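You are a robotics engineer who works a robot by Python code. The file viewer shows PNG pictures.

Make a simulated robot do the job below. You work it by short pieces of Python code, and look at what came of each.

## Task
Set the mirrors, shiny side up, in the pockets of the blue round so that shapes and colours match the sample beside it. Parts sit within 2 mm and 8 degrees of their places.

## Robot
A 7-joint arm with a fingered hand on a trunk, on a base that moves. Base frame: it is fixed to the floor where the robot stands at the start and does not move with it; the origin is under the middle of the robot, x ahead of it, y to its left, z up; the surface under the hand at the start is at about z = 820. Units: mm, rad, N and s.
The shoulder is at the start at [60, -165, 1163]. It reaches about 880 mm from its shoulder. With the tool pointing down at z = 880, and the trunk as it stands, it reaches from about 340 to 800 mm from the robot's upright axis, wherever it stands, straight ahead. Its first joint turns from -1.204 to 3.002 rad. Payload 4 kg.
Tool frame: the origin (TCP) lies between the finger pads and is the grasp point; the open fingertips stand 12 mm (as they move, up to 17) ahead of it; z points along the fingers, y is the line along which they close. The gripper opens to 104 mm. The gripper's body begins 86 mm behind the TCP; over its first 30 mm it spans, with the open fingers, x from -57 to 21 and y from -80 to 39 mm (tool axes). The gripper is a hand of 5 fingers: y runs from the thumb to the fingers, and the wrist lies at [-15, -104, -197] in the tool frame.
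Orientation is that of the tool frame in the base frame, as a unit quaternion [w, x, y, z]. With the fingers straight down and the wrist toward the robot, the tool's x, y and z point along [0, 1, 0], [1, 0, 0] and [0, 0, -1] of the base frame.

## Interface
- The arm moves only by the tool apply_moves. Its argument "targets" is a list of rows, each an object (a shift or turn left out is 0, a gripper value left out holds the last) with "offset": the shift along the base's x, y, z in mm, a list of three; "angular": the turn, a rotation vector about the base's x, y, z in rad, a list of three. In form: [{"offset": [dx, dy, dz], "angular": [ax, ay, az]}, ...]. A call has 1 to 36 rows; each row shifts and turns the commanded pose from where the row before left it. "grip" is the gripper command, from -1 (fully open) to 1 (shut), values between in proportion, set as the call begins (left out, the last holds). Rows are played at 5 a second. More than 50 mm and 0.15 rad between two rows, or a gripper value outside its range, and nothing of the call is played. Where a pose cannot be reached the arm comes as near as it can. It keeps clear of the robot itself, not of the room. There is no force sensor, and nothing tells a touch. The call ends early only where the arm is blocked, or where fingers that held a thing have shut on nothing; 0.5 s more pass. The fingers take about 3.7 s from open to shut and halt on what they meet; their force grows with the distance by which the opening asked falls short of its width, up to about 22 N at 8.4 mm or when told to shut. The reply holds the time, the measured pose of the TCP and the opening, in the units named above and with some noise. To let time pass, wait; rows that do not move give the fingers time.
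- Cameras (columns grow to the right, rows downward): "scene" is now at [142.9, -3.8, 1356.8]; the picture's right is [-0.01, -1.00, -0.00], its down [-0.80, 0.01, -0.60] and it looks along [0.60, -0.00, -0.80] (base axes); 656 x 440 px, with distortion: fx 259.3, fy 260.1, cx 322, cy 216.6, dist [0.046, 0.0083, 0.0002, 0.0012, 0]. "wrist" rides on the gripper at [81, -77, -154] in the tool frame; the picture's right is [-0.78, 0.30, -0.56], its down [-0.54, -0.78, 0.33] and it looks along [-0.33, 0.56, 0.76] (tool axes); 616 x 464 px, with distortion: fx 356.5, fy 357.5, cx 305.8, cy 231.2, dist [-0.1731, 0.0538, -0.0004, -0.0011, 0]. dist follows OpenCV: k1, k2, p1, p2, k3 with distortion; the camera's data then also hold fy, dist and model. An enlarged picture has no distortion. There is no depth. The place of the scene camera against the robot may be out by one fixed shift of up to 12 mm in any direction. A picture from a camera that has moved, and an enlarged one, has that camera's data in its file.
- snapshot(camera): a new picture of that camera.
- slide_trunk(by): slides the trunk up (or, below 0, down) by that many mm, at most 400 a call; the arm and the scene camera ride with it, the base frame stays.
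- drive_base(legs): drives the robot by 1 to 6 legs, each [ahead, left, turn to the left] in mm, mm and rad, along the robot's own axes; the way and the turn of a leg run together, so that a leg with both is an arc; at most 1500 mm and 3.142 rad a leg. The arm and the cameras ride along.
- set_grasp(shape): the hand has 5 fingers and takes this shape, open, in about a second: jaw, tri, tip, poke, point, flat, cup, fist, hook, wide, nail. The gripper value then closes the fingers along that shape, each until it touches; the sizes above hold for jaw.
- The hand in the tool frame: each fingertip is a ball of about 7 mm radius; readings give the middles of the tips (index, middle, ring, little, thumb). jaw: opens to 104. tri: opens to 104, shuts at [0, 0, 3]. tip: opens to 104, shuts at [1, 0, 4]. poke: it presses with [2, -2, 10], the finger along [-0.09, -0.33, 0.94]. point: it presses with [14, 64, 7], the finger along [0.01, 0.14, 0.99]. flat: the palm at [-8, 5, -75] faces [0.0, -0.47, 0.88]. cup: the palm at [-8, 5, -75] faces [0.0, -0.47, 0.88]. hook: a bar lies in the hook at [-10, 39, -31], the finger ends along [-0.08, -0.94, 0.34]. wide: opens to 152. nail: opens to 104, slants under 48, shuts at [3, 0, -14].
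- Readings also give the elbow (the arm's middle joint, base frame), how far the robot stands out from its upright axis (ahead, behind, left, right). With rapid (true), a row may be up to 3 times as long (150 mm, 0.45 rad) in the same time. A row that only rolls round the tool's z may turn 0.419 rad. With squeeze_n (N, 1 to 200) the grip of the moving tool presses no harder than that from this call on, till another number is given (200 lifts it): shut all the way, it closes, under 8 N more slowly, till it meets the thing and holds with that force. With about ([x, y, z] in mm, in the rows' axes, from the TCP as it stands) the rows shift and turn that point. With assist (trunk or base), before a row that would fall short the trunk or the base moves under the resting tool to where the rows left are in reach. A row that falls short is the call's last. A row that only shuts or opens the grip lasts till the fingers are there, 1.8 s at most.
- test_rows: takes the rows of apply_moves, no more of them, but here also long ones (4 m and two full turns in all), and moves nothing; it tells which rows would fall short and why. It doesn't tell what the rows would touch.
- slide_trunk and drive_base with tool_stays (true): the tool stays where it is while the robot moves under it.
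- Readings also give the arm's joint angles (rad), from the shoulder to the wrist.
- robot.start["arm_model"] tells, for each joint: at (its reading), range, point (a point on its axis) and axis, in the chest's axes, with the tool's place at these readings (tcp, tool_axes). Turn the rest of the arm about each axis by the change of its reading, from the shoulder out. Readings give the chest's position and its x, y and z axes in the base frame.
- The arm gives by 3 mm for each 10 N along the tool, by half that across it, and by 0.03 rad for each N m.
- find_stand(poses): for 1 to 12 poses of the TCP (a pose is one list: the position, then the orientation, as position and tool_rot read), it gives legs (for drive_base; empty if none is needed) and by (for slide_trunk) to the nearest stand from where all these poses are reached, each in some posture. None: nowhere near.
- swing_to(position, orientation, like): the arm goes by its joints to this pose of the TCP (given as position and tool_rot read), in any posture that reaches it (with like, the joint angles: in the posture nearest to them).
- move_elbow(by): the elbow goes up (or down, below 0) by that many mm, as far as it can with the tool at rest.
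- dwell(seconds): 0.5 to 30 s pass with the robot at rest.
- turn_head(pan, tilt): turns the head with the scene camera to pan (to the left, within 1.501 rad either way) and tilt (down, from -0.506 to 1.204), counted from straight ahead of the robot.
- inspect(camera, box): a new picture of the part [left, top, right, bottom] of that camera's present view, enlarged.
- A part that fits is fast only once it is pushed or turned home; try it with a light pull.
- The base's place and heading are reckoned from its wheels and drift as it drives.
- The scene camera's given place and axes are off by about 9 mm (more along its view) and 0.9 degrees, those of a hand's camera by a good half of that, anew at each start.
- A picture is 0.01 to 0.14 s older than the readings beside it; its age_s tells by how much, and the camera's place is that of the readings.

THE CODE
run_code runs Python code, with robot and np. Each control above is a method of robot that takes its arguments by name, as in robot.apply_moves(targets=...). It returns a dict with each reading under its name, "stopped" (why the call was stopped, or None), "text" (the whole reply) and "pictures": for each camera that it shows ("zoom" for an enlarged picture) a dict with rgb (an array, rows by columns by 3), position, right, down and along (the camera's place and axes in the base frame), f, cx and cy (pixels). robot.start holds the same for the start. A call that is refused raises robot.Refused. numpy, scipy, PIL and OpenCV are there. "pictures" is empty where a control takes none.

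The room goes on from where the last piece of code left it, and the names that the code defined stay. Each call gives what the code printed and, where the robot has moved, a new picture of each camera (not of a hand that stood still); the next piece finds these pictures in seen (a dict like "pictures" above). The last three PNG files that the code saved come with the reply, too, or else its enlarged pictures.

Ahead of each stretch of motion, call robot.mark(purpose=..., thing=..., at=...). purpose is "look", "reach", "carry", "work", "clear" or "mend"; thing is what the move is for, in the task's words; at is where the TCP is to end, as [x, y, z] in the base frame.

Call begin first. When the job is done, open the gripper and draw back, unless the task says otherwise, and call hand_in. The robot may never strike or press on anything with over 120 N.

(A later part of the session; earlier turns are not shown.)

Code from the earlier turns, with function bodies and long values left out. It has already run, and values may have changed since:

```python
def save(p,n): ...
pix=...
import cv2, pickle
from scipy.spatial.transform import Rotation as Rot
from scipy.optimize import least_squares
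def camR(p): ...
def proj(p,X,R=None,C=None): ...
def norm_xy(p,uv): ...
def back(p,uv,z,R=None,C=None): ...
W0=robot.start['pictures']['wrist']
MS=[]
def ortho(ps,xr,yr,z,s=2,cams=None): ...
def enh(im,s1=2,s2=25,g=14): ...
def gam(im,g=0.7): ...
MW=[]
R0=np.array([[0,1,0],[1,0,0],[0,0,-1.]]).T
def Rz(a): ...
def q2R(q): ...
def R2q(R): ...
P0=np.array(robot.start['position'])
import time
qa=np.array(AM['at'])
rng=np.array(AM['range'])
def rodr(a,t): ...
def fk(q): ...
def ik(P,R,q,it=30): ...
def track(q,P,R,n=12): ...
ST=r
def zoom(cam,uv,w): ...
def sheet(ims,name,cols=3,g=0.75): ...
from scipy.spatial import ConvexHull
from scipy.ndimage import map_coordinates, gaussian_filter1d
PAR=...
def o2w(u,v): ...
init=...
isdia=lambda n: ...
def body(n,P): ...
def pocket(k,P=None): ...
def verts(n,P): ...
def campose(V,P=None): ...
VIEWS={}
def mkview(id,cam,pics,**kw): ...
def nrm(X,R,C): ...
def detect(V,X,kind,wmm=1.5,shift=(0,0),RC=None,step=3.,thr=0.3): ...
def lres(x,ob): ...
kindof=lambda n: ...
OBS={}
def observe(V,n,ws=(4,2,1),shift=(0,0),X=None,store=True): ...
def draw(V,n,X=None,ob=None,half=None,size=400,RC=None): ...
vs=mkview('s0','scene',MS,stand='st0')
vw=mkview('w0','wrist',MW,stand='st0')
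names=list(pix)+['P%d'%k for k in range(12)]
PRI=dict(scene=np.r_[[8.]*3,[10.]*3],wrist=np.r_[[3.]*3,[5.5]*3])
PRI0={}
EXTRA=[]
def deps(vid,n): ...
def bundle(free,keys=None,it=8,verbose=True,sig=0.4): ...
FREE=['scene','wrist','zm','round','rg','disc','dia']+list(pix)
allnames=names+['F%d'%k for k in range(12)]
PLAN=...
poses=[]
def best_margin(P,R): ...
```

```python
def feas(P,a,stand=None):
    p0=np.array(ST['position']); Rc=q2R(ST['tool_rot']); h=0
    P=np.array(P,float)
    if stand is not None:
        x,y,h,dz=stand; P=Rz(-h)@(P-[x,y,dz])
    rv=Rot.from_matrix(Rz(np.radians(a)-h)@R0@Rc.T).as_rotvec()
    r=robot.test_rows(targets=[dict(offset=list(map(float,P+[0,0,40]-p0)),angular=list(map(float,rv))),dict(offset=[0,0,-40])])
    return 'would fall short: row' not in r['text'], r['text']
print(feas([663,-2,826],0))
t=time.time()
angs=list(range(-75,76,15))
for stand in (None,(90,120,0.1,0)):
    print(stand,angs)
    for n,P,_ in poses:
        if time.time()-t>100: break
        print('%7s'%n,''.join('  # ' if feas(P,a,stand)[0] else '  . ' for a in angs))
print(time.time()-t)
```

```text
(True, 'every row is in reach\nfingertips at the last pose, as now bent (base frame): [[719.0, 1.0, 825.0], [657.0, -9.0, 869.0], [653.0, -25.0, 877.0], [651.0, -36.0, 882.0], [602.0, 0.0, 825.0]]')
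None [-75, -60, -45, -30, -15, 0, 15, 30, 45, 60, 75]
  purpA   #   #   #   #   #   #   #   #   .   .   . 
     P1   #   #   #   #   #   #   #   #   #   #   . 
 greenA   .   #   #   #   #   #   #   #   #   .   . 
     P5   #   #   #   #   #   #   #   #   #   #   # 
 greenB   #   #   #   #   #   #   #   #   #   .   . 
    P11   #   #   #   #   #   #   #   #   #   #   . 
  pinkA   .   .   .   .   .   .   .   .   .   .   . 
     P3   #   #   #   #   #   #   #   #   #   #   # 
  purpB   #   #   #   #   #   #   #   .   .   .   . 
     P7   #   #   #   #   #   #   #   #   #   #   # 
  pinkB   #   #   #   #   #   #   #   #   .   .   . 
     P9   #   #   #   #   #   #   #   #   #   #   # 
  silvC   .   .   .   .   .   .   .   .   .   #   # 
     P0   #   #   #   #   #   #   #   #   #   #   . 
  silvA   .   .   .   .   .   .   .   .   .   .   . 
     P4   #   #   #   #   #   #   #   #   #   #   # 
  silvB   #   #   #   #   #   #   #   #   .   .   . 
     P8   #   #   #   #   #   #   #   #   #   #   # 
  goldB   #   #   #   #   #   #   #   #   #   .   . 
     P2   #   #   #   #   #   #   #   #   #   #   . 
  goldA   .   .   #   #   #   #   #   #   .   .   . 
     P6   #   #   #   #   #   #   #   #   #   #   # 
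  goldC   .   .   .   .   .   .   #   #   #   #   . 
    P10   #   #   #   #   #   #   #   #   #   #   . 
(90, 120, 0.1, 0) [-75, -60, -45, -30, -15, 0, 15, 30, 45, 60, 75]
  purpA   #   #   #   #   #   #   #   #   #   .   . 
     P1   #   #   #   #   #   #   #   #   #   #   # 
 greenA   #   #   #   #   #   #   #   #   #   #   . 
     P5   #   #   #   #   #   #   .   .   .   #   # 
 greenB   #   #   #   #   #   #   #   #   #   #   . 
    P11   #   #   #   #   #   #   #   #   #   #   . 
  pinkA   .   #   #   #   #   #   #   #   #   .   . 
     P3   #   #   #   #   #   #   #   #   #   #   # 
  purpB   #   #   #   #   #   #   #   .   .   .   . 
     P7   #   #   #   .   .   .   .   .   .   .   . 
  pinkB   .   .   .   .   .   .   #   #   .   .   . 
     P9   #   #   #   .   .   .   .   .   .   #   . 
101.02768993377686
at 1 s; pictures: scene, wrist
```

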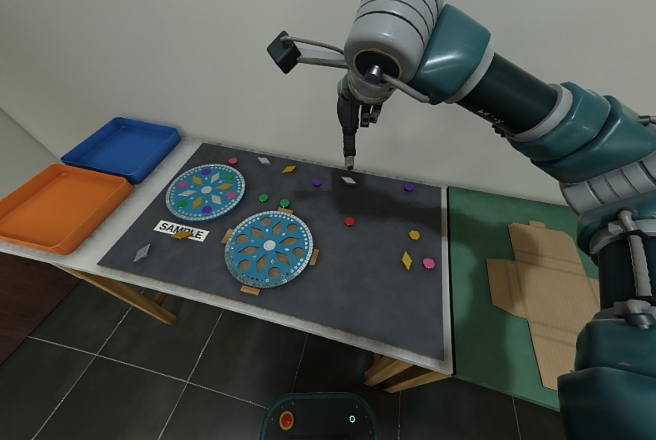

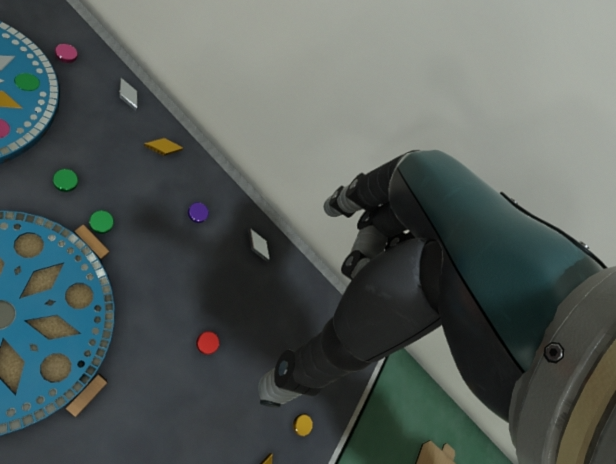

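```python
LOG=[]
def Ry(psi): return Rz(np.radians(psi))@R0
def yawof(R): return np.degrees(np.arctan2(R[1,1],R[0,1]))
def gw(w): return float(np.clip(1-2*w/104.,-1,1))
CMD=dict(p=np.array(ST['position'],float),R=q2R(ST['tool_rot']))
def rows_for(Ps,Rs):
    rows=[];p,R=CMD['p'],CMD['R']
    for P,Q in zip(Ps,Rs):
        rows.append(dict(offset=[float(x) for x in P-p],angular=[float(x) for x in Rot.from_matrix(Q@R.T).as_rotvec()])); p,R=P,Q
    return rows
def play(Ps,Rs,**kw):
    global ST
    r=robot.apply_moves(targets=rows_for(Ps,Rs),**kw); ST=r
    CMD['p'],CMD['R']=np.array(Ps[-1],float),Rs[-1]
    LOG.append((dict(CMD),{k:v for k,v in r.items() if k!='pictures'},{c:{k:v for k,v in p.items() if k!='rgb'} for c,p in r['pictures'].items()}))
    ft=np.array(r['fingertips'])
    print('t',r['time_s'],'rows',len(Ps),'stop',r['stopped'],'pos',r['position'],'err',(r['position']-CMD['p']).round(1),(Rot.from_matrix(q2R(r['tool_rot'])@CMD['R'].T).as_rotvec()*1000).round(0),'w',r['width'],'tips',ft[0],ft[4])
    if r['stopped'] or 'short' in r['text']: print(r['text'])
    return r
def curve(ctrl,R1,vmax=42,wmax=0.13,r0=0.,r1=1.,nmin=1):
    """Bezier from the commanded pose over control points, smooth start and stop"""
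    from scipy.special import comb
    C=np.array([CMD['p']]+[np.array(c,float) for c in ctrl]); n=len(C)-1; t=np.linspace(0,1,400)
    B=sum(comb(n,i)*((1-t)**(n-i)*t**i)[:,None]*C[i] for i in range(n+1))
    rv=Rot.from_matrix(R1@CMD['R'].T).as_rotvec(); a=np.clip((t-r0)/(r1-r0),0,1)
    if r0>0 or r1<1: a=0.5*a+0.5*a*a*(3-2*a)
    ds=np.maximum(np.linalg.norm(np.diff(B,axis=0),axis=1)/vmax,np.diff(a)*np.linalg.norm(rv)/wmax)+1e-9; s=np.r_[0,np.cumsum(ds)]
    N=nmin
    while True:
        k=np.arange(N); v=np.minimum(1,np.minimum(k+0.6,N-k-0.4)/2.6)
        if v.sum()>=s[-1]: break
        N+=1
    ss=np.cumsum(v)/v.sum()*s[-1]
    Ps=np.stack([np.interp(ss,s,B[:,i]) for i in range(3)],1); Rs=[Rot.from_rotvec(rv*x).as_matrix()@CMD['R'] for x in np.interp(ss,s,a)]
    return Ps,Rs
def go(ctrl,R1=None,test=True,vmax=42,r0=0.,r1=1.,nmin=1,**kw):
    Ps,Rs=curve(ctrl,CMD['R'] if R1 is None else R1,vmax=vmax,r0=r0,r1=r1,nmin=nmin)
    if test:
        tx=robot.test_rows(targets=rows_for(Ps,Rs))['text']
        if 'every row is in reach' not in tx: raise RuntimeError(tx)
    return play(Ps,Rs,**kw)
def mark(p,thing,at): robot.mark(purpose=p,thing=thing,at=[round(float(x),1) for x in at])
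T=np.r_[PAR['greenA'][:2],865.]
mark('reach','green round mirror',T)
r=go([T+[0,0,90],T],Ry(35),grip=gw(36))
print(r['text'])
```

```text
t 3.5 rows 10 stop None pos [604.9, 143.2, 865.5] err [-1.5  1.   0.5] [ 3. -4. -0.] w 35.3 tips [  2.1  25.1 -12.7] [  1.3 -26.2 -15.2]
time_s: 3.5
position: [604.9, 143.2, 865.5]
tool_rot: [0.001, 0.462, 0.887, 0.002]
width: 35.3
shape: nail
fingertips: [[2.1, 25.1, -12.7], [-8.9, -4.5, -47.6], [-24.9, -6.9, -55.1], [-37.1, -7.8, -62.3], [1.3, -26.2, -15.2]]
joint angles: [1.243, 0.204, -1.403, 1.4, -2.278, 1.065, -2.501]
elbow: [383.2, -217.1, 1055.5]
joints allow a turn about the tool's z of: [1.745, -0.349]
trunk travel left (down, up): [-658.0, 252.0]
robot x, y, heading: [3.4, -0.2, -0.002]
stands out: [662.0, 240.0, 240.0, 285.0]
chest position: [3.2, -2.1, 1163.3]
chest axes: [[1.0, 0.0, -0.0032], [0.0, 1.0, 0.001], [0.0032, -0.001, 1.0]]
head pan, tilt: [-0.01, 0.922]
at 4 s; pictures: scene, wrist
```

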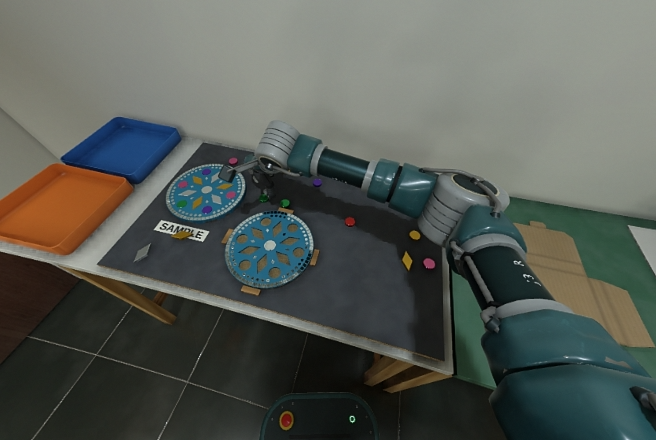

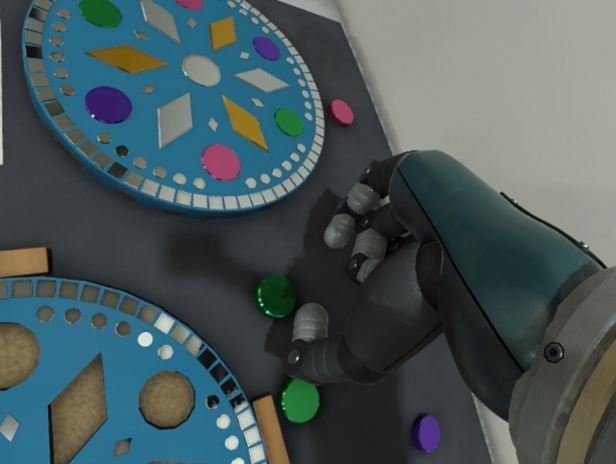

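```python
STAND='st0'
def capture(id,cam,objs,extra=(),full=None):
    """enlarged pictures around the objects that are in view"""
    p=full or robot.snapshot(camera=cam)['pictures'][cam]
    V=mkview(id,cam,[p],stand=STAND); V['full']=p; R,C=campose(V); pics=[]; vis=[]
    H,W=p['rgb'].shape[:2]; w=110 if cam=='scene' else 120; h=w*H/W; boxes=[]
    for n in list(objs)+list(extra):
        X=verts(n,PAR) if isinstance(n,str) else n
        x=nrm(X,R,C)
        if ((X-C)@R)[:,2].min()<20 or np.abs(x).max()>1.5: continue
        uv=proj(p,X,R,C); c=(uv.max(0)+uv.min(0))/2
        if not(8<c[0]<W-8 and 8<c[1]<H-8): continue
        if isinstance(n,str): vis.append(n)
        if any((np.abs(uv-b)<[w/2-6,h/2-6]).all() for b in boxes): continue
        ext=uv.max(0)-uv.min(0); cs=[c]
        if ext[1]>h-14: cs=[c+[0,s*(ext[1]-h+24)/2] for s in(-1,1)]
        if ext[0]>w-14: cs=[d+[s*(ext[0]-w+24)/2,0] for s in(-1,1) for d in cs]
        for c in cs: boxes.append(c); pics.append(zoom(cam,c,w))
    V['pics']=pics; V['vis']=vis; V['st']={k:v for k,v in ST.items() if k!='pictures'}
    PAR[id]=np.zeros(6); PRI[id]=np.r_[[0.25]*3,[0.6]*3]
    return V
PAR['w0']=np.zeros(6);PRI['w0']=np.r_[[0.25]*3,[0.6]*3]
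V=capture('w1','wrist',['greenA','greenB','purpA','pinkA','P1','P2','P3'])
for n in V['vis']: print(n,observe(V,n,(6,4,2,1.5)))
sheet([draw(V,n) for n in V['vis']],'a.png',4)
zs=[zoom('wrist',(320,340),110),zoom('wrist',(360,210),130),zoom('scene',(265,186),50)]
sheet(zs,'b.png',g=0.6)
```

```text
greenA (array([  2.981, -59.365]), 128, np.float64(2.1464402787892967))
greenB (array([-22.061, -49.308]), 215, np.float64(1.6698216272696245))
purpA (array([-11.767, -38.55 ]), 175, np.float64(1.1971126938443752))
pinkA (array([-13.863, -40.588]), 114, np.float64(0.6874620910530492))
P1 (array([-37.157, -62.902]), 340, np.float64(1.6296377651301612))
P2 (array([ -48.446, -295.251]), 145, np.float64(0.2643278342132419))
P3 (array([-51.296, -77.945]), 191, np.float64(0.9185911007624107))
at 4 s; pictures: a.png, b.png
```

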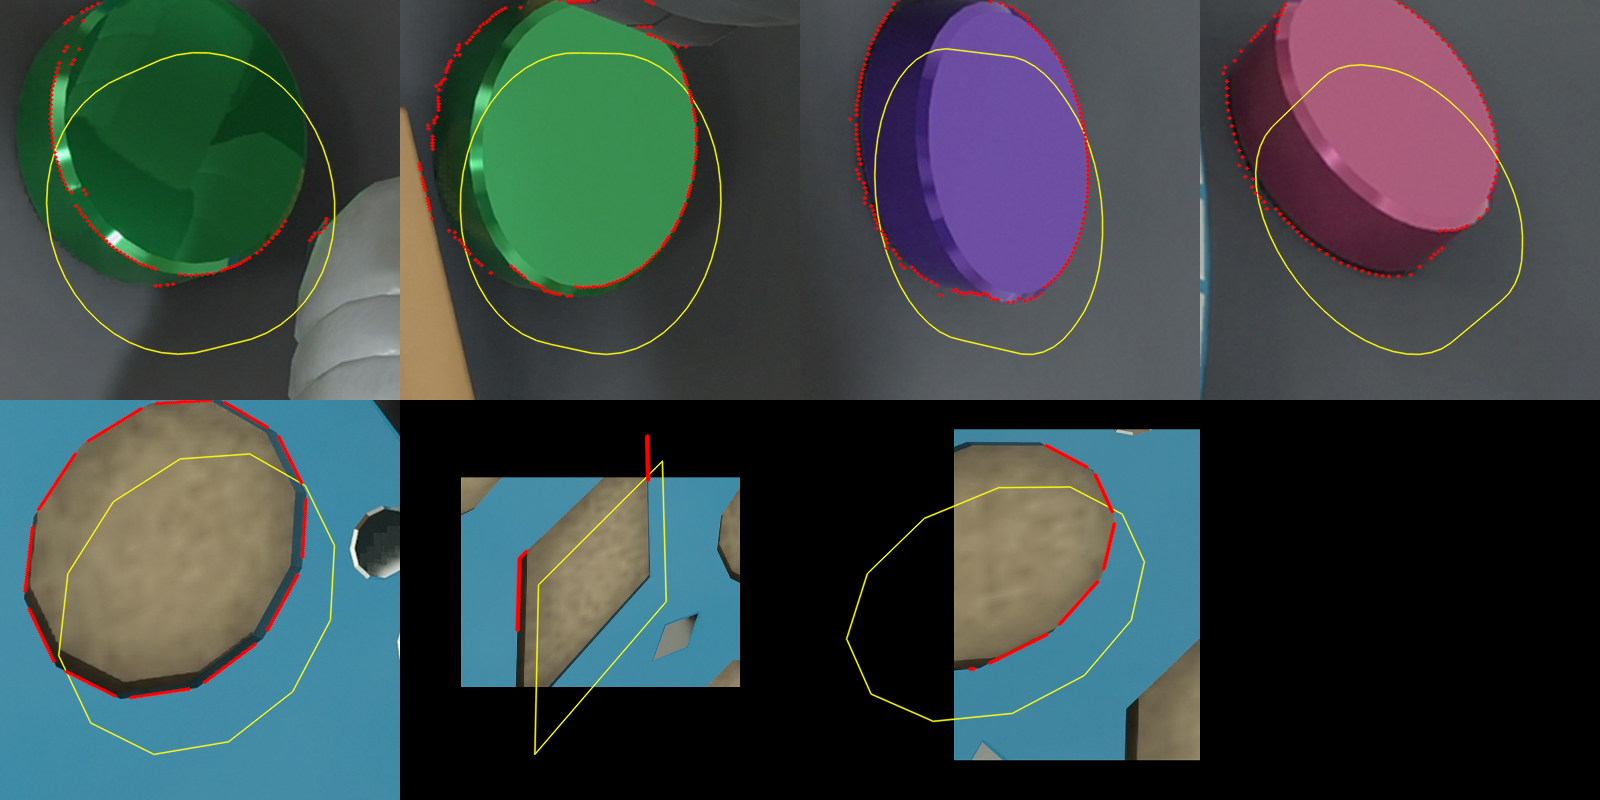

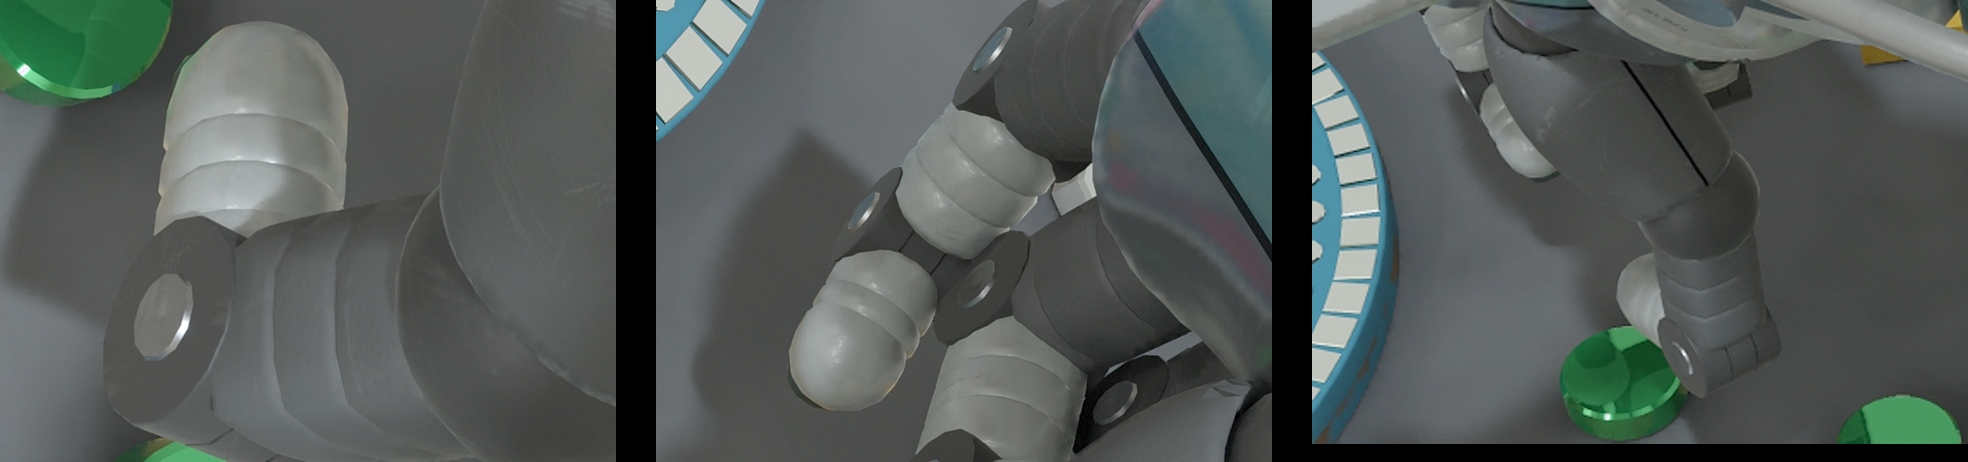

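```python
for n in('greenA','P2'): OBS.pop(('w1',n))
bundle(FREE+['w0','w1'],sig=20,verbose=False);bundle(FREE+['w0','w1'],sig=3,verbose=False); bundle(FREE+['w0','w1'],verbose=False)
V=capture('w1','wrist',['greenA','greenB','purpA','pinkA','P1','P2','P3','F1','F2'])
for n in V['vis']: print(n,observe(V,n,(1,0.6)))
V2=capture('s1','scene',['P%d'%k for k in range(12)]+['greenB','red','yellow','goldB','pinkB','silvC','pinkA'])
for n in V2['vis']: observe(V2,n,(1.5,0.7))
bundle(FREE+['w0','w1','s1'])
sheet([draw(V,n) for n in V['vis']],'a.png',4)
for c,st,pp in LOG:
    Rt=q2R(st['tool_rot']); print((pp['wrist']['position']-st['position'])@Rt, Rt.T@camR(pp['wrist']))
Rt=q2R(robot.start['tool_rot']); print((W0['position']-P0)@Rt,Rt.T@camR(W0))
```

```text
greenA (array([ 0.404, -0.169]), 199, np.float64(0.6465616681276509))
greenB (array([-0.05,  0.23]), 206, np.float64(0.890949933623411))
purpA (array([ 0.606, -0.783]), 175, np.float64(0.3448885721709114))
pinkA (array([-0.336, -1.094]), 115, np.float64(0.23457774577389853))
P1 (array([-0.196, -1.317]), 342, np.float64(0.10791007689728839))
P2 (array([-0.488, -1.079]), 550, np.float64(0.2887552872302377))
F1 (array([0., 0.]), 164, np.float64(0.9604734101834929))
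F2 (array([0., 0.]), 142, np.float64(0.5341047560788734))
scene [-0.647 -2.912 -9.868 -9.917  6.745 -6.69 ] +- [0.98 1.89 2.37 0.55 2.69 3.58]
wrist [-7.502  7.411 -6.933  0.392 -5.186 -1.536] +- [1.74 1.44 2.2  2.55 1.62 3.41]
zm [830.492] +- [2.87]
round [445.723 112.676  -0.268   9.711] +- [0.78 1.09 0.   0.12]
rg [46.892 26.312 12.09  69.832 13.027  3.817 -0.   ] +- [0.08 0.06 0.03 0.12 0.02 0.07 0.  ]
disc [12.386  8.071  0.852  1.147] +- [0.03 0.1  0.08 0.08]
dia [24.788 11.265  8.001  0.99   1.012] +- [0.11 0.1  0.19 0.09 0.09]
pinkA [736.891 254.009   0.   ] +- [ 1.16  2.23 99.  ]
silvA [740.361 163.234   1.034] +- [1.1  2.25 0.01]
goldA [703.05   84.501  -0.979] +- [1.11 2.1  0.01]
purpA [650.195   3.272   0.   ] +- [ 1.22  1.9  99.  ]
silvB [657.969 -85.943   1.035] +- [1.51 1.97 0.01]
purpB [ 626.779 -244.394    0.   ] +- [ 2.08  1.94 99.  ]
greenA [593.513 146.064   0.   ] +- [ 0.9   1.64 99.  ]
greenB [574.755  88.316   0.   ] +- [ 0.94  1.57 99.  ]
red [515.566 -78.994   0.   ] +- [ 1.38  1.41 99.  ]
yellow [ 475.01  -231.612    0.   ] +- [ 1.96  1.38 99.  ]
goldB [ 407.537 -199.442   -0.082] +- [1.81 1.16 0.01]
pinkB [ 400.707 -246.449    0.   ] +- [ 2.   1.2 99. ]
goldC [478.421 324.161   1.69 ] +- [1.03 1.24 0.01]
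silvC [432.232 394.775  -0.376] +- [1.23 1.12 0.01]
w0 [ 0.008  0.149  0.07  -0.153  0.129  0.285] +- [0.25 0.25 0.25 0.51 0.5  0.44]
w1 [-0.004 -0.15  -0.08   0.212  0.033 -0.247] +- [0.25 0.25 0.25 0.49 0.51 0.44]
s1 [-0.047  0.008  0.002 -0.028 -0.124  0.   ] +- [0.16 0.17 0.15 0.26 0.29 0.21]
worst [(0.56, ('s0', 'goldB')), (0.58, ('w0', 'purpA')), (0.6, ('w1', 'greenA')), (1.04, ('w1', 'greenB')), (1.42, ('s0', 'purpB'))]
Traceback (most recent call last):
  File "code16", line 11, in <module>
    Rt=q2R(st['tool_rot']); print((pp['wrist']['position']-st['position'])@Rt, Rt.T@camR(pp['wrist']))
                                   ~~^^^^^^^^^
KeyError: 'wrist'
at 4 s; pictures: a.png
```

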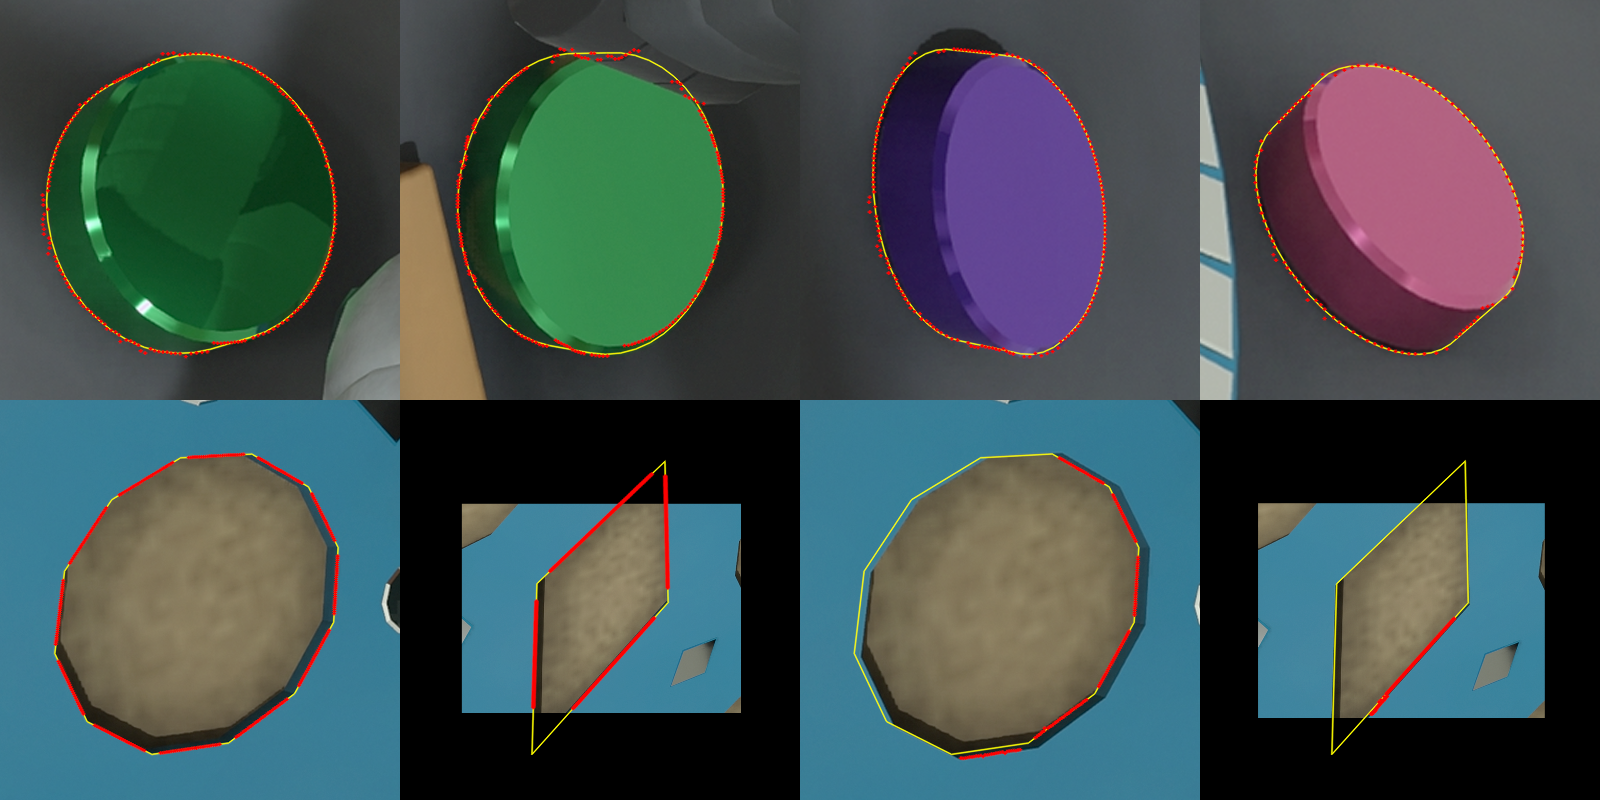

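```python
Rt=q2R(ST['tool_rot']); pw=V['full']; print((pw['position']-ST['position'])@Rt,'\n',Rt.T@camR(pw))
Rt0=q2R(robot.start['tool_rot']); print((W0['position']-P0)@Rt0,'\n',Rt0.T@camR(W0))
for i in range(4):
    s=robot.snapshot(camera='wrist'); print(s.get('position'),s.get('tool_rot'),s.get('fingertips'),s['pictures']['wrist']['position'],s['pictures']['wrist']['along'])
CT=((pw['position']-ST['position'])@Rt+(W0['position']-P0)@Rt0)/2
RT=Rot.from_matrix([Rt.T@camR(pw),Rt0.T@camR(W0)]).mean().as_matrix()
def handcam(d=None):
    d=PAR['wrist'] if d is None else d
    return RT@Rot.from_rotvec(d[3:]/1000).as_matrix(), CT+RT@d[:3]
def drawtips(p,tips,cams):
    im=p['rgb'].copy()
    for (R,C),col in zip(cams,[(255,0,0),(255,255,0),(0,255,255)]):
        for t in tips:
            t=np.array(t); d=(t-C)/np.linalg.norm(t-C); a=np.cross(d,[1,0,0]); a/=np.linalg.norm(a); b=np.cross(d,a); th=np.linspace(0,6.283,60)
            uv=proj(p,t+7*(np.cos(th)[:,None]*a+np.sin(th)[:,None]*b),R,C)
            cv2.polylines(im,[np.round(uv*16).astype(np.int32)],True,col,1,cv2.LINE_AA,4)
    return im
cams=[handcam(np.zeros(6)),handcam()]
ft=np.array(ST['fingertips'])
tipsW=ft@Rt.T+ST['position']
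ims=[drawtips(z,ft[[0,4]],cams) for z in zs[:2]]+[drawtips(zs[2],tipsW[[0,4]],[(V2['R'],V2['C']),campose(V2)])]
f0=np.array(robot.start['fingertips'])
for t in f0[[4,0]]:
    x=nrm(t[None],*cams[0])[0]; p=min(MW,key=lambda p:np.abs((x*p['f']+[p['cx'],p['cy']])/p['rgb'].shape[1::-1]-0.5).max()); ims.append(drawtips(p,f0,cams))
t0=f0@Rt0.T+P0; x=nrm(t0[[4]],*campose(vs))[0]; p=min(MS,key=lambda p:np.abs((x*p['f']+[p['cx'],p['cy']])/p['rgb'].shape[1::-1]-0.5).max())
ims.append(drawtips(p,t0[[4]],[(vs['R'],vs['C']),campose(vs)]))
sheet(ims,'a.png',g=0.65)
```

```text
[  80.976  -76.674 -153.838] 
 [[-0.775 -0.536 -0.335]
 [ 0.297 -0.777  0.555]
 [-0.558  0.331  0.761]]
[  80.9    -78.036 -153.88 ] 
 [[-0.777 -0.534 -0.334]
 [ 0.294 -0.776  0.558]
 [-0.557  0.335  0.76 ]]
None None None [ 495.1  165.2 1019. ] [ 0.65   0.045 -0.759]
None None None [ 495.1  165.2 1019. ] [ 0.65   0.045 -0.759]
None None None [ 495.1  165.2 1019. ] [ 0.65   0.045 -0.759]
None None None [ 495.1  165.2 1019. ] [ 0.65   0.045 -0.759]
at 4 s; pictures: a.png
```

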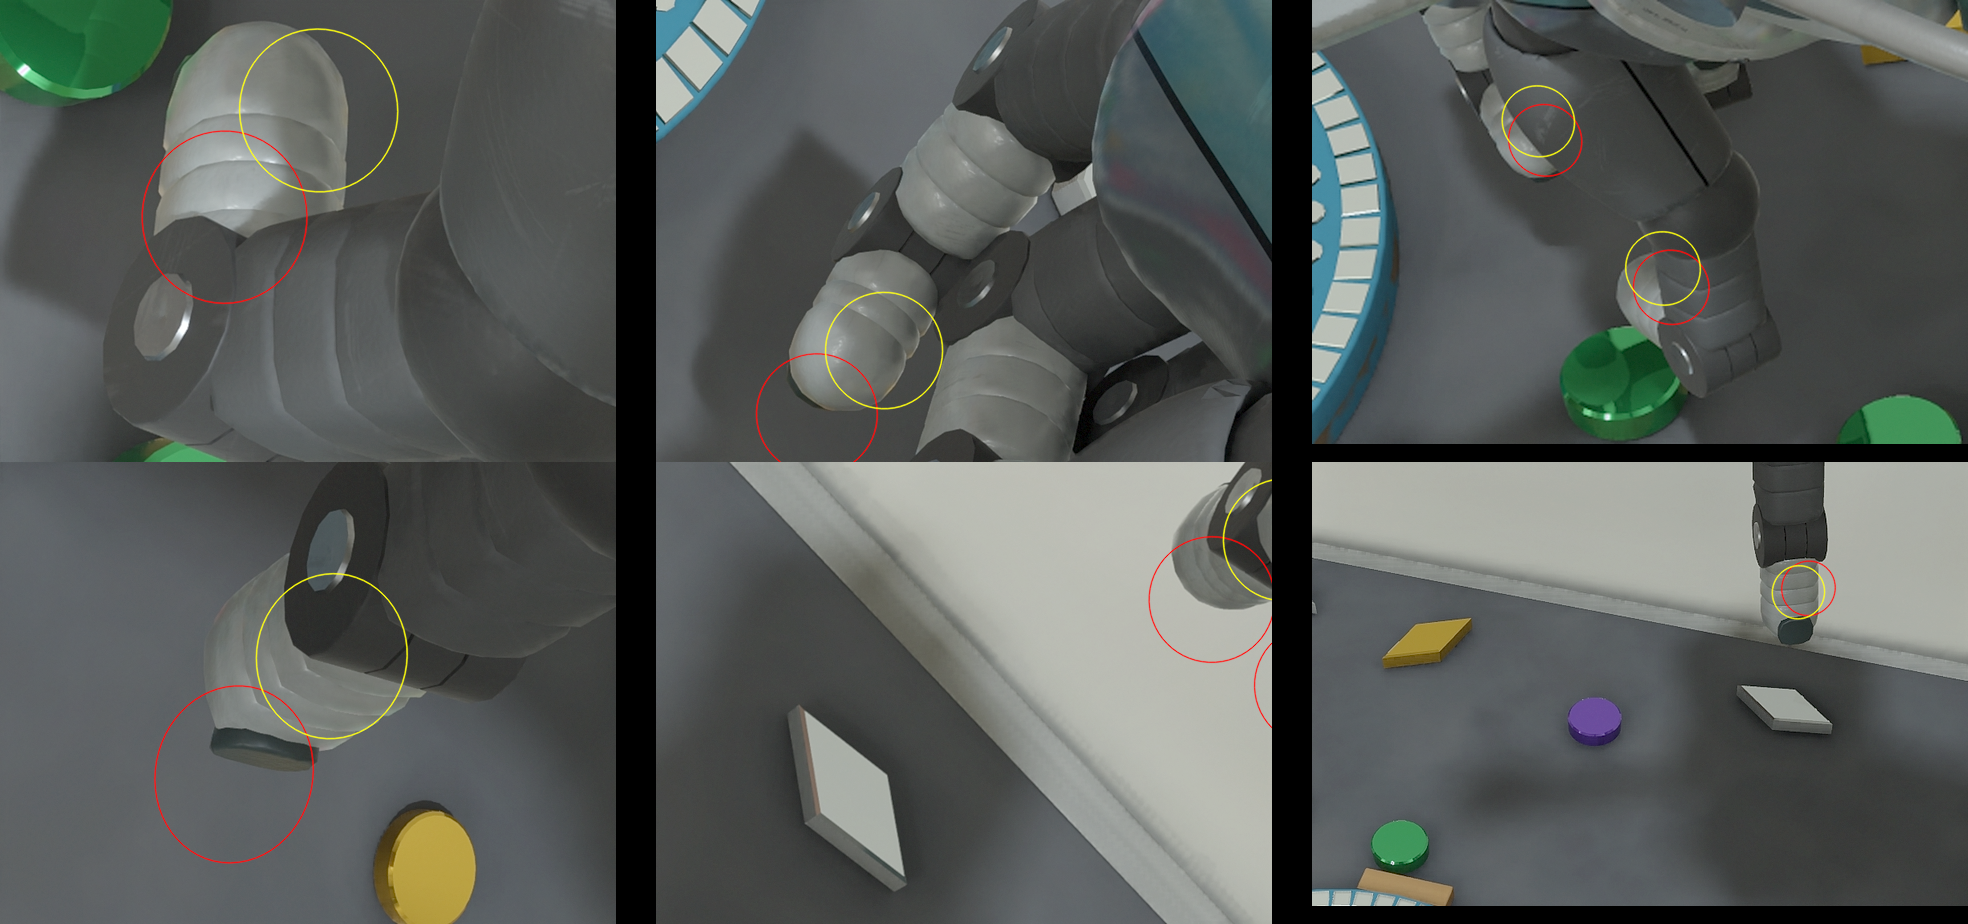

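```python
CT=np.array([81.,-77.2,-153.9])
def toolpose(V,P=None):
    P=P or PAR
    R,C=campose(V,P); Rh,Ch=handcam(P['wrist']); Rt=R@Rh.T; return Rt,C-Rt@Ch
def pick_pic(pics,x): return min(pics,key=lambda p:np.abs((x*p['f']+[p['cx'],p['cy']])/p['rgb'].shape[1::-1]-0.5).max())
pa=pick_pic(MW,nrm(f0[[4]],*cams[0])[0]); pb=pick_pic(MW,nrm(f0[[0]],*cams[0])[0]); pc=p
EXTRA.clear()
def tipw(p,uv,t,s):
    x=norm_xy(p,uv)[0]; t=np.array(t)
    EXTRA.append((lambda P:(nrm(t[None],*handcam(P['wrist']))[0]-x)*175/s,['wrist']))
def tips_(p,uv,t,vs,vw,s):
    x=norm_xy(p,uv)[0]; t=np.array(t)
    def f(P):
        Rt,pt=toolpose(VIEWS[vw],P); R,C=campose(VIEWS[vs],P); X=Rt@t+pt
        return (nrm(X[None],R,C)[0]-x)*((X-C)@R)[2]/s
    EXTRA.append((f,['scene',vs,vw]))
tipw(zs[0],(257,108),ft[4],0.8);tipw(zs[1],(191,353),ft[0],0.8);tipw(pa,(285,200),f0[4],1.3);tipw(pb,(577,86),f0[0],1.0)
tips_(zs[2],(343,292),ft[4],'s1','w1',1.);tips_(zs[2],(224,141),ft[0],'s1','w1',1.);tips_(pc,(478,150),f0[4],'s0','w0',1.2)
for sp,sr in((0.25,0.6),(2,4)):
    for k in('w0','w1'): PRI[k]=np.r_[[sp]*3,[sr]*3]
    bundle(FREE+['w0','w1','s1'],verbose=False,it=12)
    for k in('scene','wrist','zm','round','rg','disc','greenA','w0','w1'): print(k,PAR[k])
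    print([f(PAR).round(1) for f,_ in EXTRA])
    Rt_,pt_=toolpose(V); print('greenA in tool',(np.r_[PAR['greenA'][:2],PAR['zm']]-pt_)@Rt_,'vertical',Rt_[2])
```

```text
scene [ -0.254  -6.273 -14.783  -9.744   8.7    -3.872]
wrist [ -3.136   6.331 -10.857  -1.238  -3.911   1.217]
zm [835.984]
round [446.237 111.395  -0.271   9.722]
rg [46.94  26.338 12.103 69.905 13.041  3.815 -0.   ]
disc [12.399  8.082  0.851  1.147]
greenA [594.308 144.314   0.   ]
w0 [ 0.111  0.274  0.15  -0.019  0.051  0.248]
w1 [-0.107 -0.274 -0.165  0.111  0.117 -0.236]
[array([1.1, 0.1]), array([-0.6,  0.5]), array([ 0.2, -1.2]), array([0.7, 0.1]), array([ 0.9, -0.4]), array([-0.2,  0.6]), array([-0.2, -0.7])]
greenA in tool [ 7.376 -8.138 29.218] vertical [-0.001  0.003 -1.   ]
scene [ -0.653  -7.447  -6.712 -10.121   9.113  -3.858]
wrist [-2.972  6.474 -6.805 -2.053 -3.242  0.884]
zm [835.781]
round [448.602 110.284  -0.271   9.633]
rg [46.433 26.056 11.972 69.15  12.9    3.789 -0.   ]
disc [12.267  7.994  0.858  1.141]
greenA [595.065 142.807   0.   ]
w0 [ 0.648  1.854 -1.274  0.287  0.18   0.497]
w1 [-0.768 -1.893  0.657  1.05   0.719 -0.1  ]
[array([0.8, 1. ]), array([-0.6,  0.2]), array([-0.3,  0. ]), array([ 0.6, -0.4]), array([ 0.6, -0.1]), array([-0.8,  0.5]), array([-0.8, -0.6])]
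greenA in tool [ 6.438 -6.934 30.167] vertical [-0.     0.003 -1.   ]
at 4 s; pictures: none, as the robot has not moved
```

```python
TILT=2.0
def Rg(psi,tilt=None):
    t=np.radians(TILT if tilt is None else tilt)
    return Ry(psi)@Rot.from_rotvec([-t,0,0]).as_matrix()
print((Rg(35)@ft[[0,4]].T).T)
def rel_target(V,Xw,g,R1):
    """commanded TCP position that puts tool point g at world point Xw, using the view's own offset"""
    Rt_,pt_=toolpose(V)
    return Xw-R1@g+(V['C']-V['R']@RT.T@CT-pt_)
G=np.array([2.,-0.3,-14.])   # middle between the tip balls
Xw=np.r_[PAR['greenA'][:2],PAR['zm'][0]+8+4.5]
T=rel_target(V,Xw,G,Rg(35)); print(T)
mark('reach','green round mirror',T)
r=go([T+[0,0,14],T],Rg(35),vmax=14)
V=capture('w2','wrist',['greenA','greenB','purpA','pinkA','P1','P2','P3'])
for n in V['vis']: print(n,observe(V,n,(2,1,0.6)))
zs=[zoom('wrist',(320,280),170),zoom('scene',(265,196),50)]
sheet(zs,'b.png',g=0.6)
sheet([draw(V,n) for n in V['vis']],'a.png',4)
```

```text
[[ 18.981  15.854  13.568]
 [-22.629 -14.258  14.276]]
[597.739 143.363 833.747]
t 5.7 rows 5 stop None pos [596.1, 145.8, 833.8] err [-1.6  2.4  0.1] [-2.  3. -3.] w 35.3 tips [  2.1  25.1 -12.7] [  1.3 -26.2 -15.2]
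greenA (array([-12.425,   7.822]), 206, np.float64(0.6823106548046005))
greenB (array([-13.979,   1.108]), 147, np.float64(0.9882003157654039))
purpA (array([-15.457,  -1.507]), 198, np.float64(0.4994040977491053))
pinkA (array([-11.142,  10.321]), 123, np.float64(0.3666916990301037))
P1 (array([-8.434,  1.104]), 390, np.float64(1.5060103990579914))
P2 (array([-3.134,  8.361]), 587, np.float64(0.5374714119217394))
P3 (array([2.394, 9.994]), 374, np.float64(1.227381085553056))
at 6 s; pictures: scene, wrist, b.png, a.png
```

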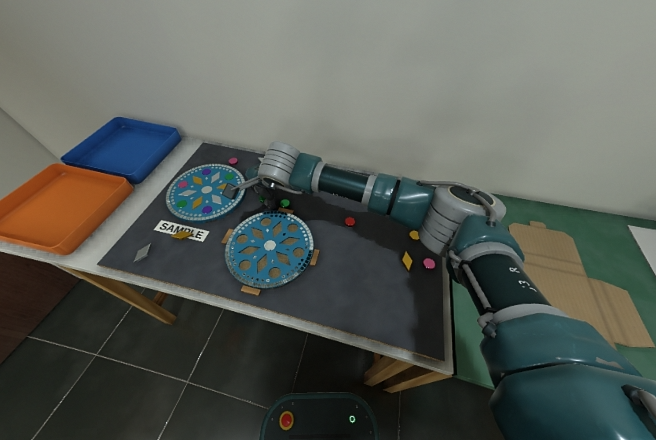

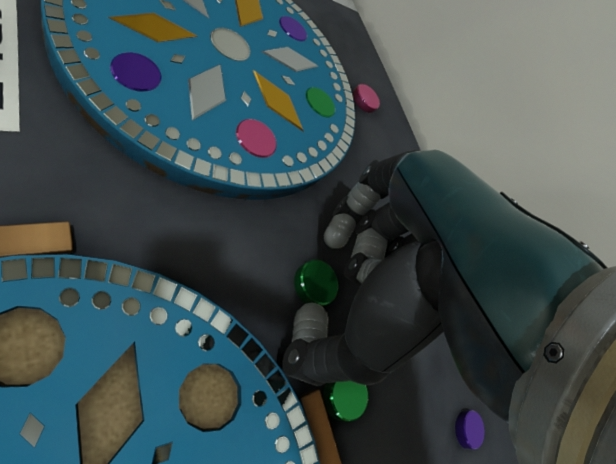

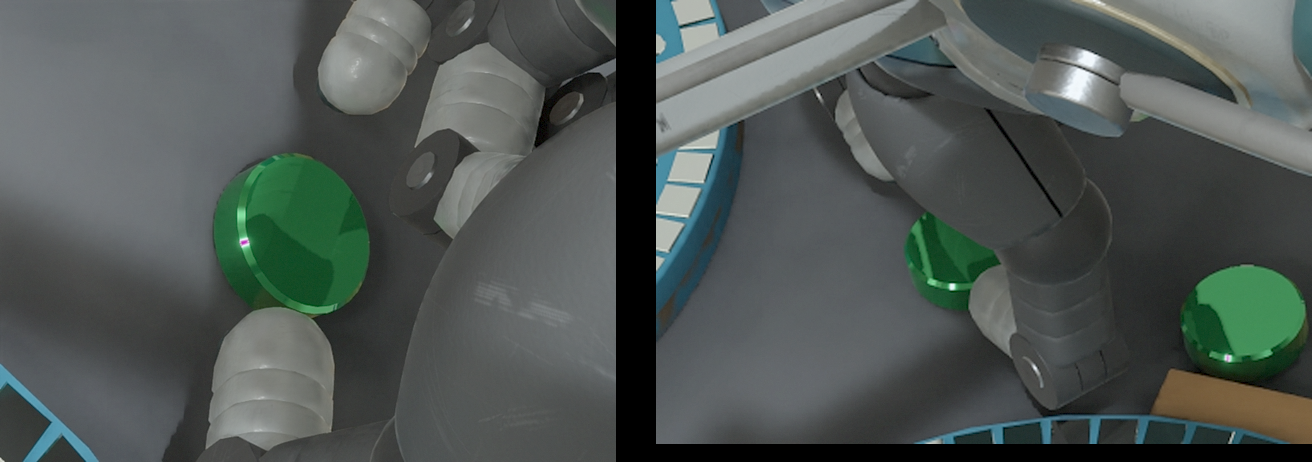

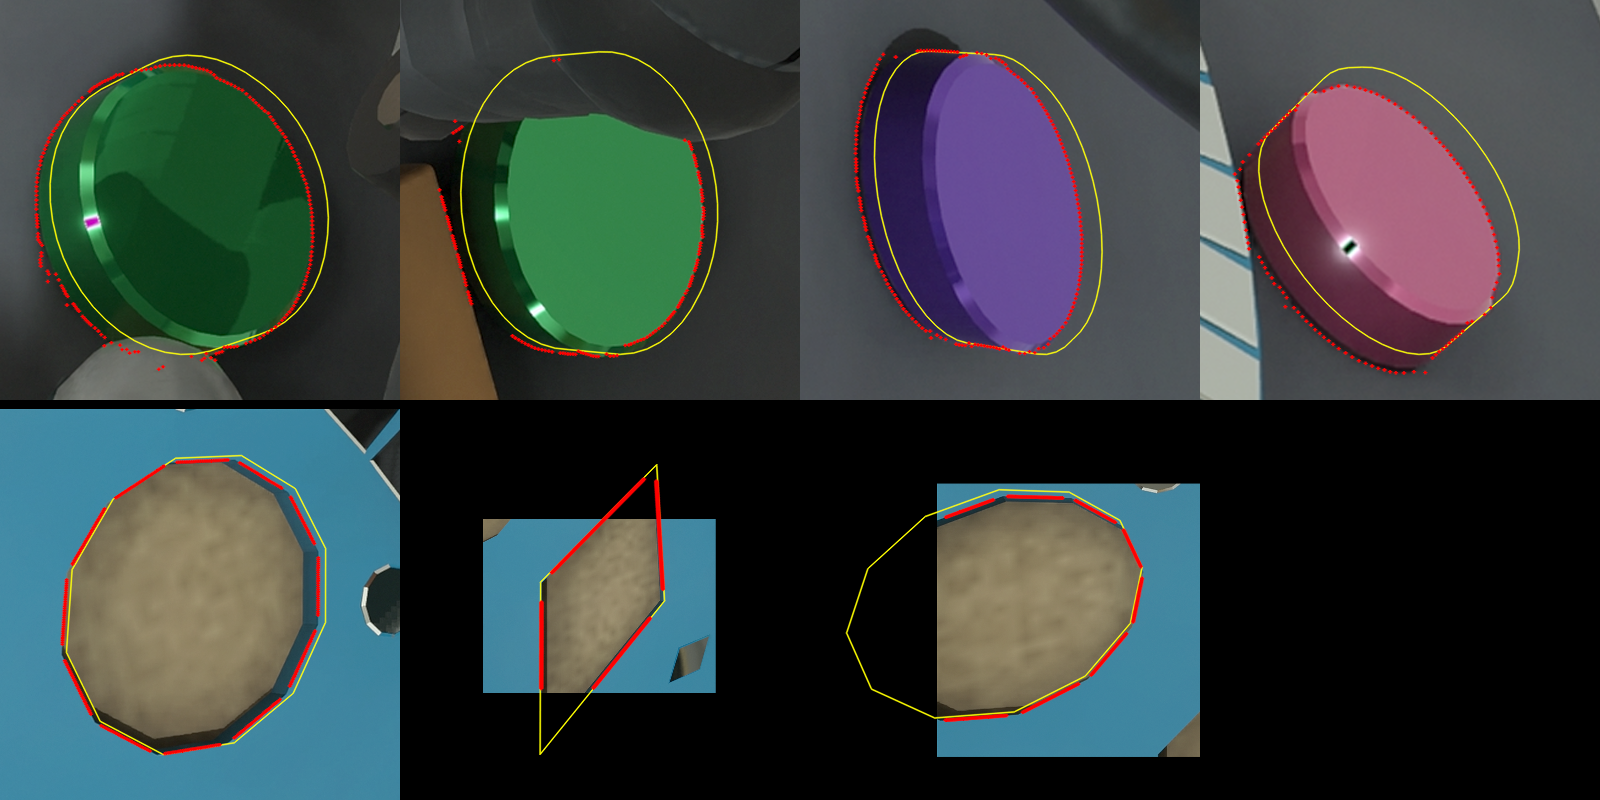

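```python
OBS.pop(('w2','greenB'),None)
PRI['w2']=PRI['w1']
V2=capture('s2','scene',['P%d'%k for k in range(12)]+['greenB','red','yellow','goldB','pinkB','silvC','pinkA'])
for n in V2['vis']: observe(V2,n,(1.5,0.7))
tips_(zs[1],(1006-656,302),ft[4],'s2','w2',1.)
EXTRA.append((lambda P:(P['w2']-P['w1'])/np.r_[[0.6]*3,[2.]*3],['w1','w2']))
bundle(FREE+['w0','w1','s1','w2','s2'],sig=3,verbose=False,it=4)
bundle(FREE+['w0','w1','s1','w2','s2'],verbose=False,it=8)
for k in('scene','wrist','zm','round','rg','disc','greenA','w0','w1','w2','s1','s2'): print(k,PAR[k])
print([f(PAR).round(1) for f,_ in EXTRA])
Rt_,pt_=toolpose(V); print('greenA in tool',(np.r_[PAR['greenA'][:2],PAR['zm']]-pt_)@Rt_,'vertical',Rt_[2])
print('tips above mat',(ft[[0,4]]@Rt_.T+pt_)[:,2]-PAR['zm'])
def nomtool(V): Rn=V['R']@RT.T; return Rn,V['C']-Rn@CT
for k,l in(('w1',LOG[0]),('w2',LOG[1])):
    Rn,pn=nomtool(VIEWS[k]); print(pn-l[0]['p'],Rot.from_matrix(Rn@l[0]['R'].T).as_rotvec()*1000)
def tri(items):
    A=np.zeros((3,3));b=np.zeros(3);L=[]
    for V_,p,uv in items:
        R,C=campose(V_); d=R@np.r_[norm_xy(p,uv)[0],1]; d/=np.linalg.norm(d); M=np.eye(3)-np.outer(d,d); A+=M;b+=M@C;L.append((M,C))
    X=np.linalg.solve(A,b); return X,[np.linalg.norm(M@(X-C)) for M,C in L]
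X,e=tri([(V2,zs[1],(1035-656,372)),(V,V['full'],(265+163/616*110,299+316/462*83))]); print(X,e,(X-pt_)@Rt_)
print({k:round(float(np.median(np.abs(lres(nrm(verts(k[1],PAR),*campose(VIEWS[k[0]])),ob)))*VIEWS[k[0]]['pics'][0]['f']),2) for k,ob in OBS.items() if k[0] in('w1','w2')})
```

```text
scene [  0.756  -6.603  -9.683 -10.267   8.355  -4.922]
wrist [-2.863  6.328 -6.963 -1.668 -3.882  0.615]
zm [832.958]
round [448.506 110.253  -0.27    9.794]
rg [46.831 26.288 12.077 69.741 13.012  3.83  -0.   ]
disc [12.372  8.062  0.865  1.132]
greenA [596.188 143.268   0.   ]
w0 [ 0.541  1.093 -0.788 -0.255  0.235  1.19 ]
w1 [-0.557 -1.555 -0.711  0.886  0.755  0.593]
w2 [ 0.051  0.512  0.765  1.384  0.009 -0.513]
s1 [-0.053 -0.     0.002 -0.015 -0.128 -0.017]
s2 [ 0.02  -0.012 -0.011 -0.08  -0.081  0.009]
[array([0.8, 1.3]), array([-0.6,  0.5]), array([-0.3,  0.1]), array([ 0.7, -0.2]), array([ 0.2, -0.2]), array([-1. ,  0.6]), array([-1.2, -1.1]), array([ 0.3, -0.1]), array([ 1. ,  3.4,  2.5,  0.2, -0.4, -0.6])]
greenA in tool [-1.572 -0.158  1.664] vertical [ 0.001  0.031 -1.   ]
tips above mat [15.143 16.055]
[-1.178  1.045  0.413] [ 0.42  -2.935  0.134]
[-2.404  0.593  0.139] [-2.632  3.982 -1.129]
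[554.203 122.822 850.112] [np.float64(0.023497352058536793), np.float64(0.023497352058633694)] [  5.707 -45.737 -16.899]
{('w1', 'P3'): 0.06, ('w1', 'greenA'): 0.67, ('w1', 'greenB'): 0.97, ('w1', 'purpA'): 0.37, ('w1', 'pinkA'): 0.17, ('w1', 'P1'): 0.07, ('w1', 'P2'): 0.07, ('w1', 'F1'): 0.17, ('w1', 'F2'): 0.27, ('w2', 'greenA'): 1.03, ('w2', 'purpA'): 0.23, ('w2', 'pinkA'): 0.22, ('w2', 'P1'): 0.09, ('w2', 'P2'): 0.07, ('w2', 'P3'): 0.1}
at 6 s; pictures: 544_zoom.png, 545_zoom.png, 546_zoom.png
```

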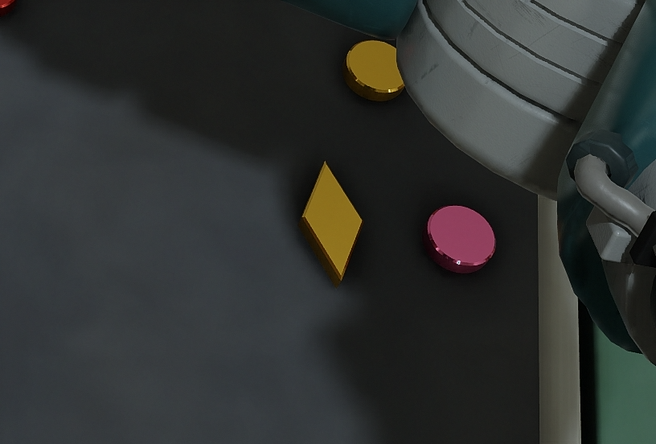

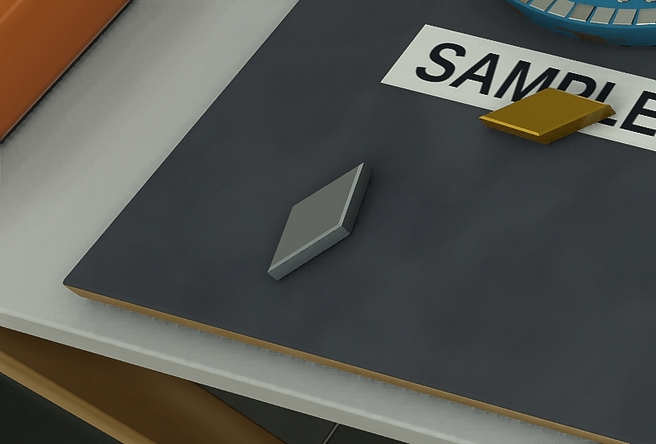

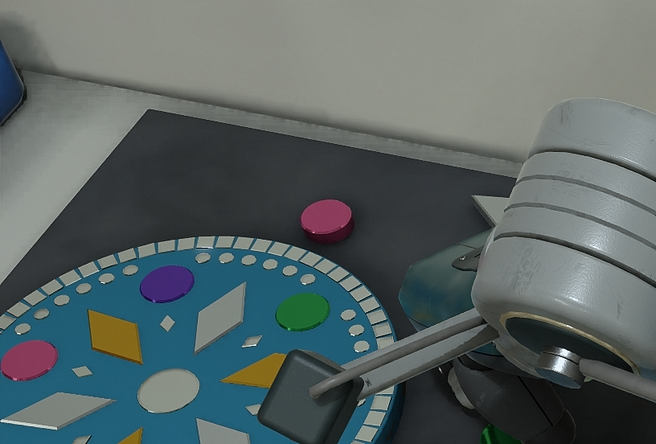

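```python
T=CMD['p']+Ry(35)@np.array([-3.5,1.2,7.0])
mark('reach','green round mirror',T)
r=go([T],vmax=8)
V=capture('w3','wrist',['greenA','purpA','P1','P2','P3']); PRI['w3']=PRI['w1']
for n in V['vis']: observe(V,n,(2,1,0.6))
bundle(['w3'],sig=3,verbose=False,it=3);bundle(['w3'],it=4)
Rt_,pt_=toolpose(V); print('greenA in tool',(np.r_[PAR['greenA'][:2],PAR['zm']]-pt_)@Rt_,'vertical',Rt_[2])
print('tips above mat',(ft[[0,4]]@Rt_.T+pt_)[:,2]-PAR['zm'], 'true-cmd',pt_-CMD['p'], nomtool(V)[1]-CMD['p'])
zs=[zoom('wrist',(320,280),170),zoom('scene',(265,196),50)]
sheet(zs,'b.png',g=0.6)
```

```text
t 6.5 rows 3 stop None pos [598.5, 143.3, 828.6] err [-2.2  2.1  1.9] [-2.  3. -3.] w 35.4 tips [  2.1  25.1 -12.7] [  1.3 -26.2 -15.2]
w3 [-0.798 -0.086  0.323  1.043 -0.257  0.214] +- [0.08 0.08 0.05 0.59 0.6  0.18]
worst [(0.07, ('w3', 'P2')), (0.08, ('w3', 'P1')), (0.25, ('w3', 'purpA')), (1.09, ('w3', 'greenA'))]
greenA in tool [ 1.132 -1.16  -4.585] vertical [ 0.002  0.032 -0.999]
tips above mat [8.945 9.817] true-cmd [-2.828  1.911  1.664] [-2.073  1.811  1.324]
at 6 s; pictures: scene, wrist, b.png
```

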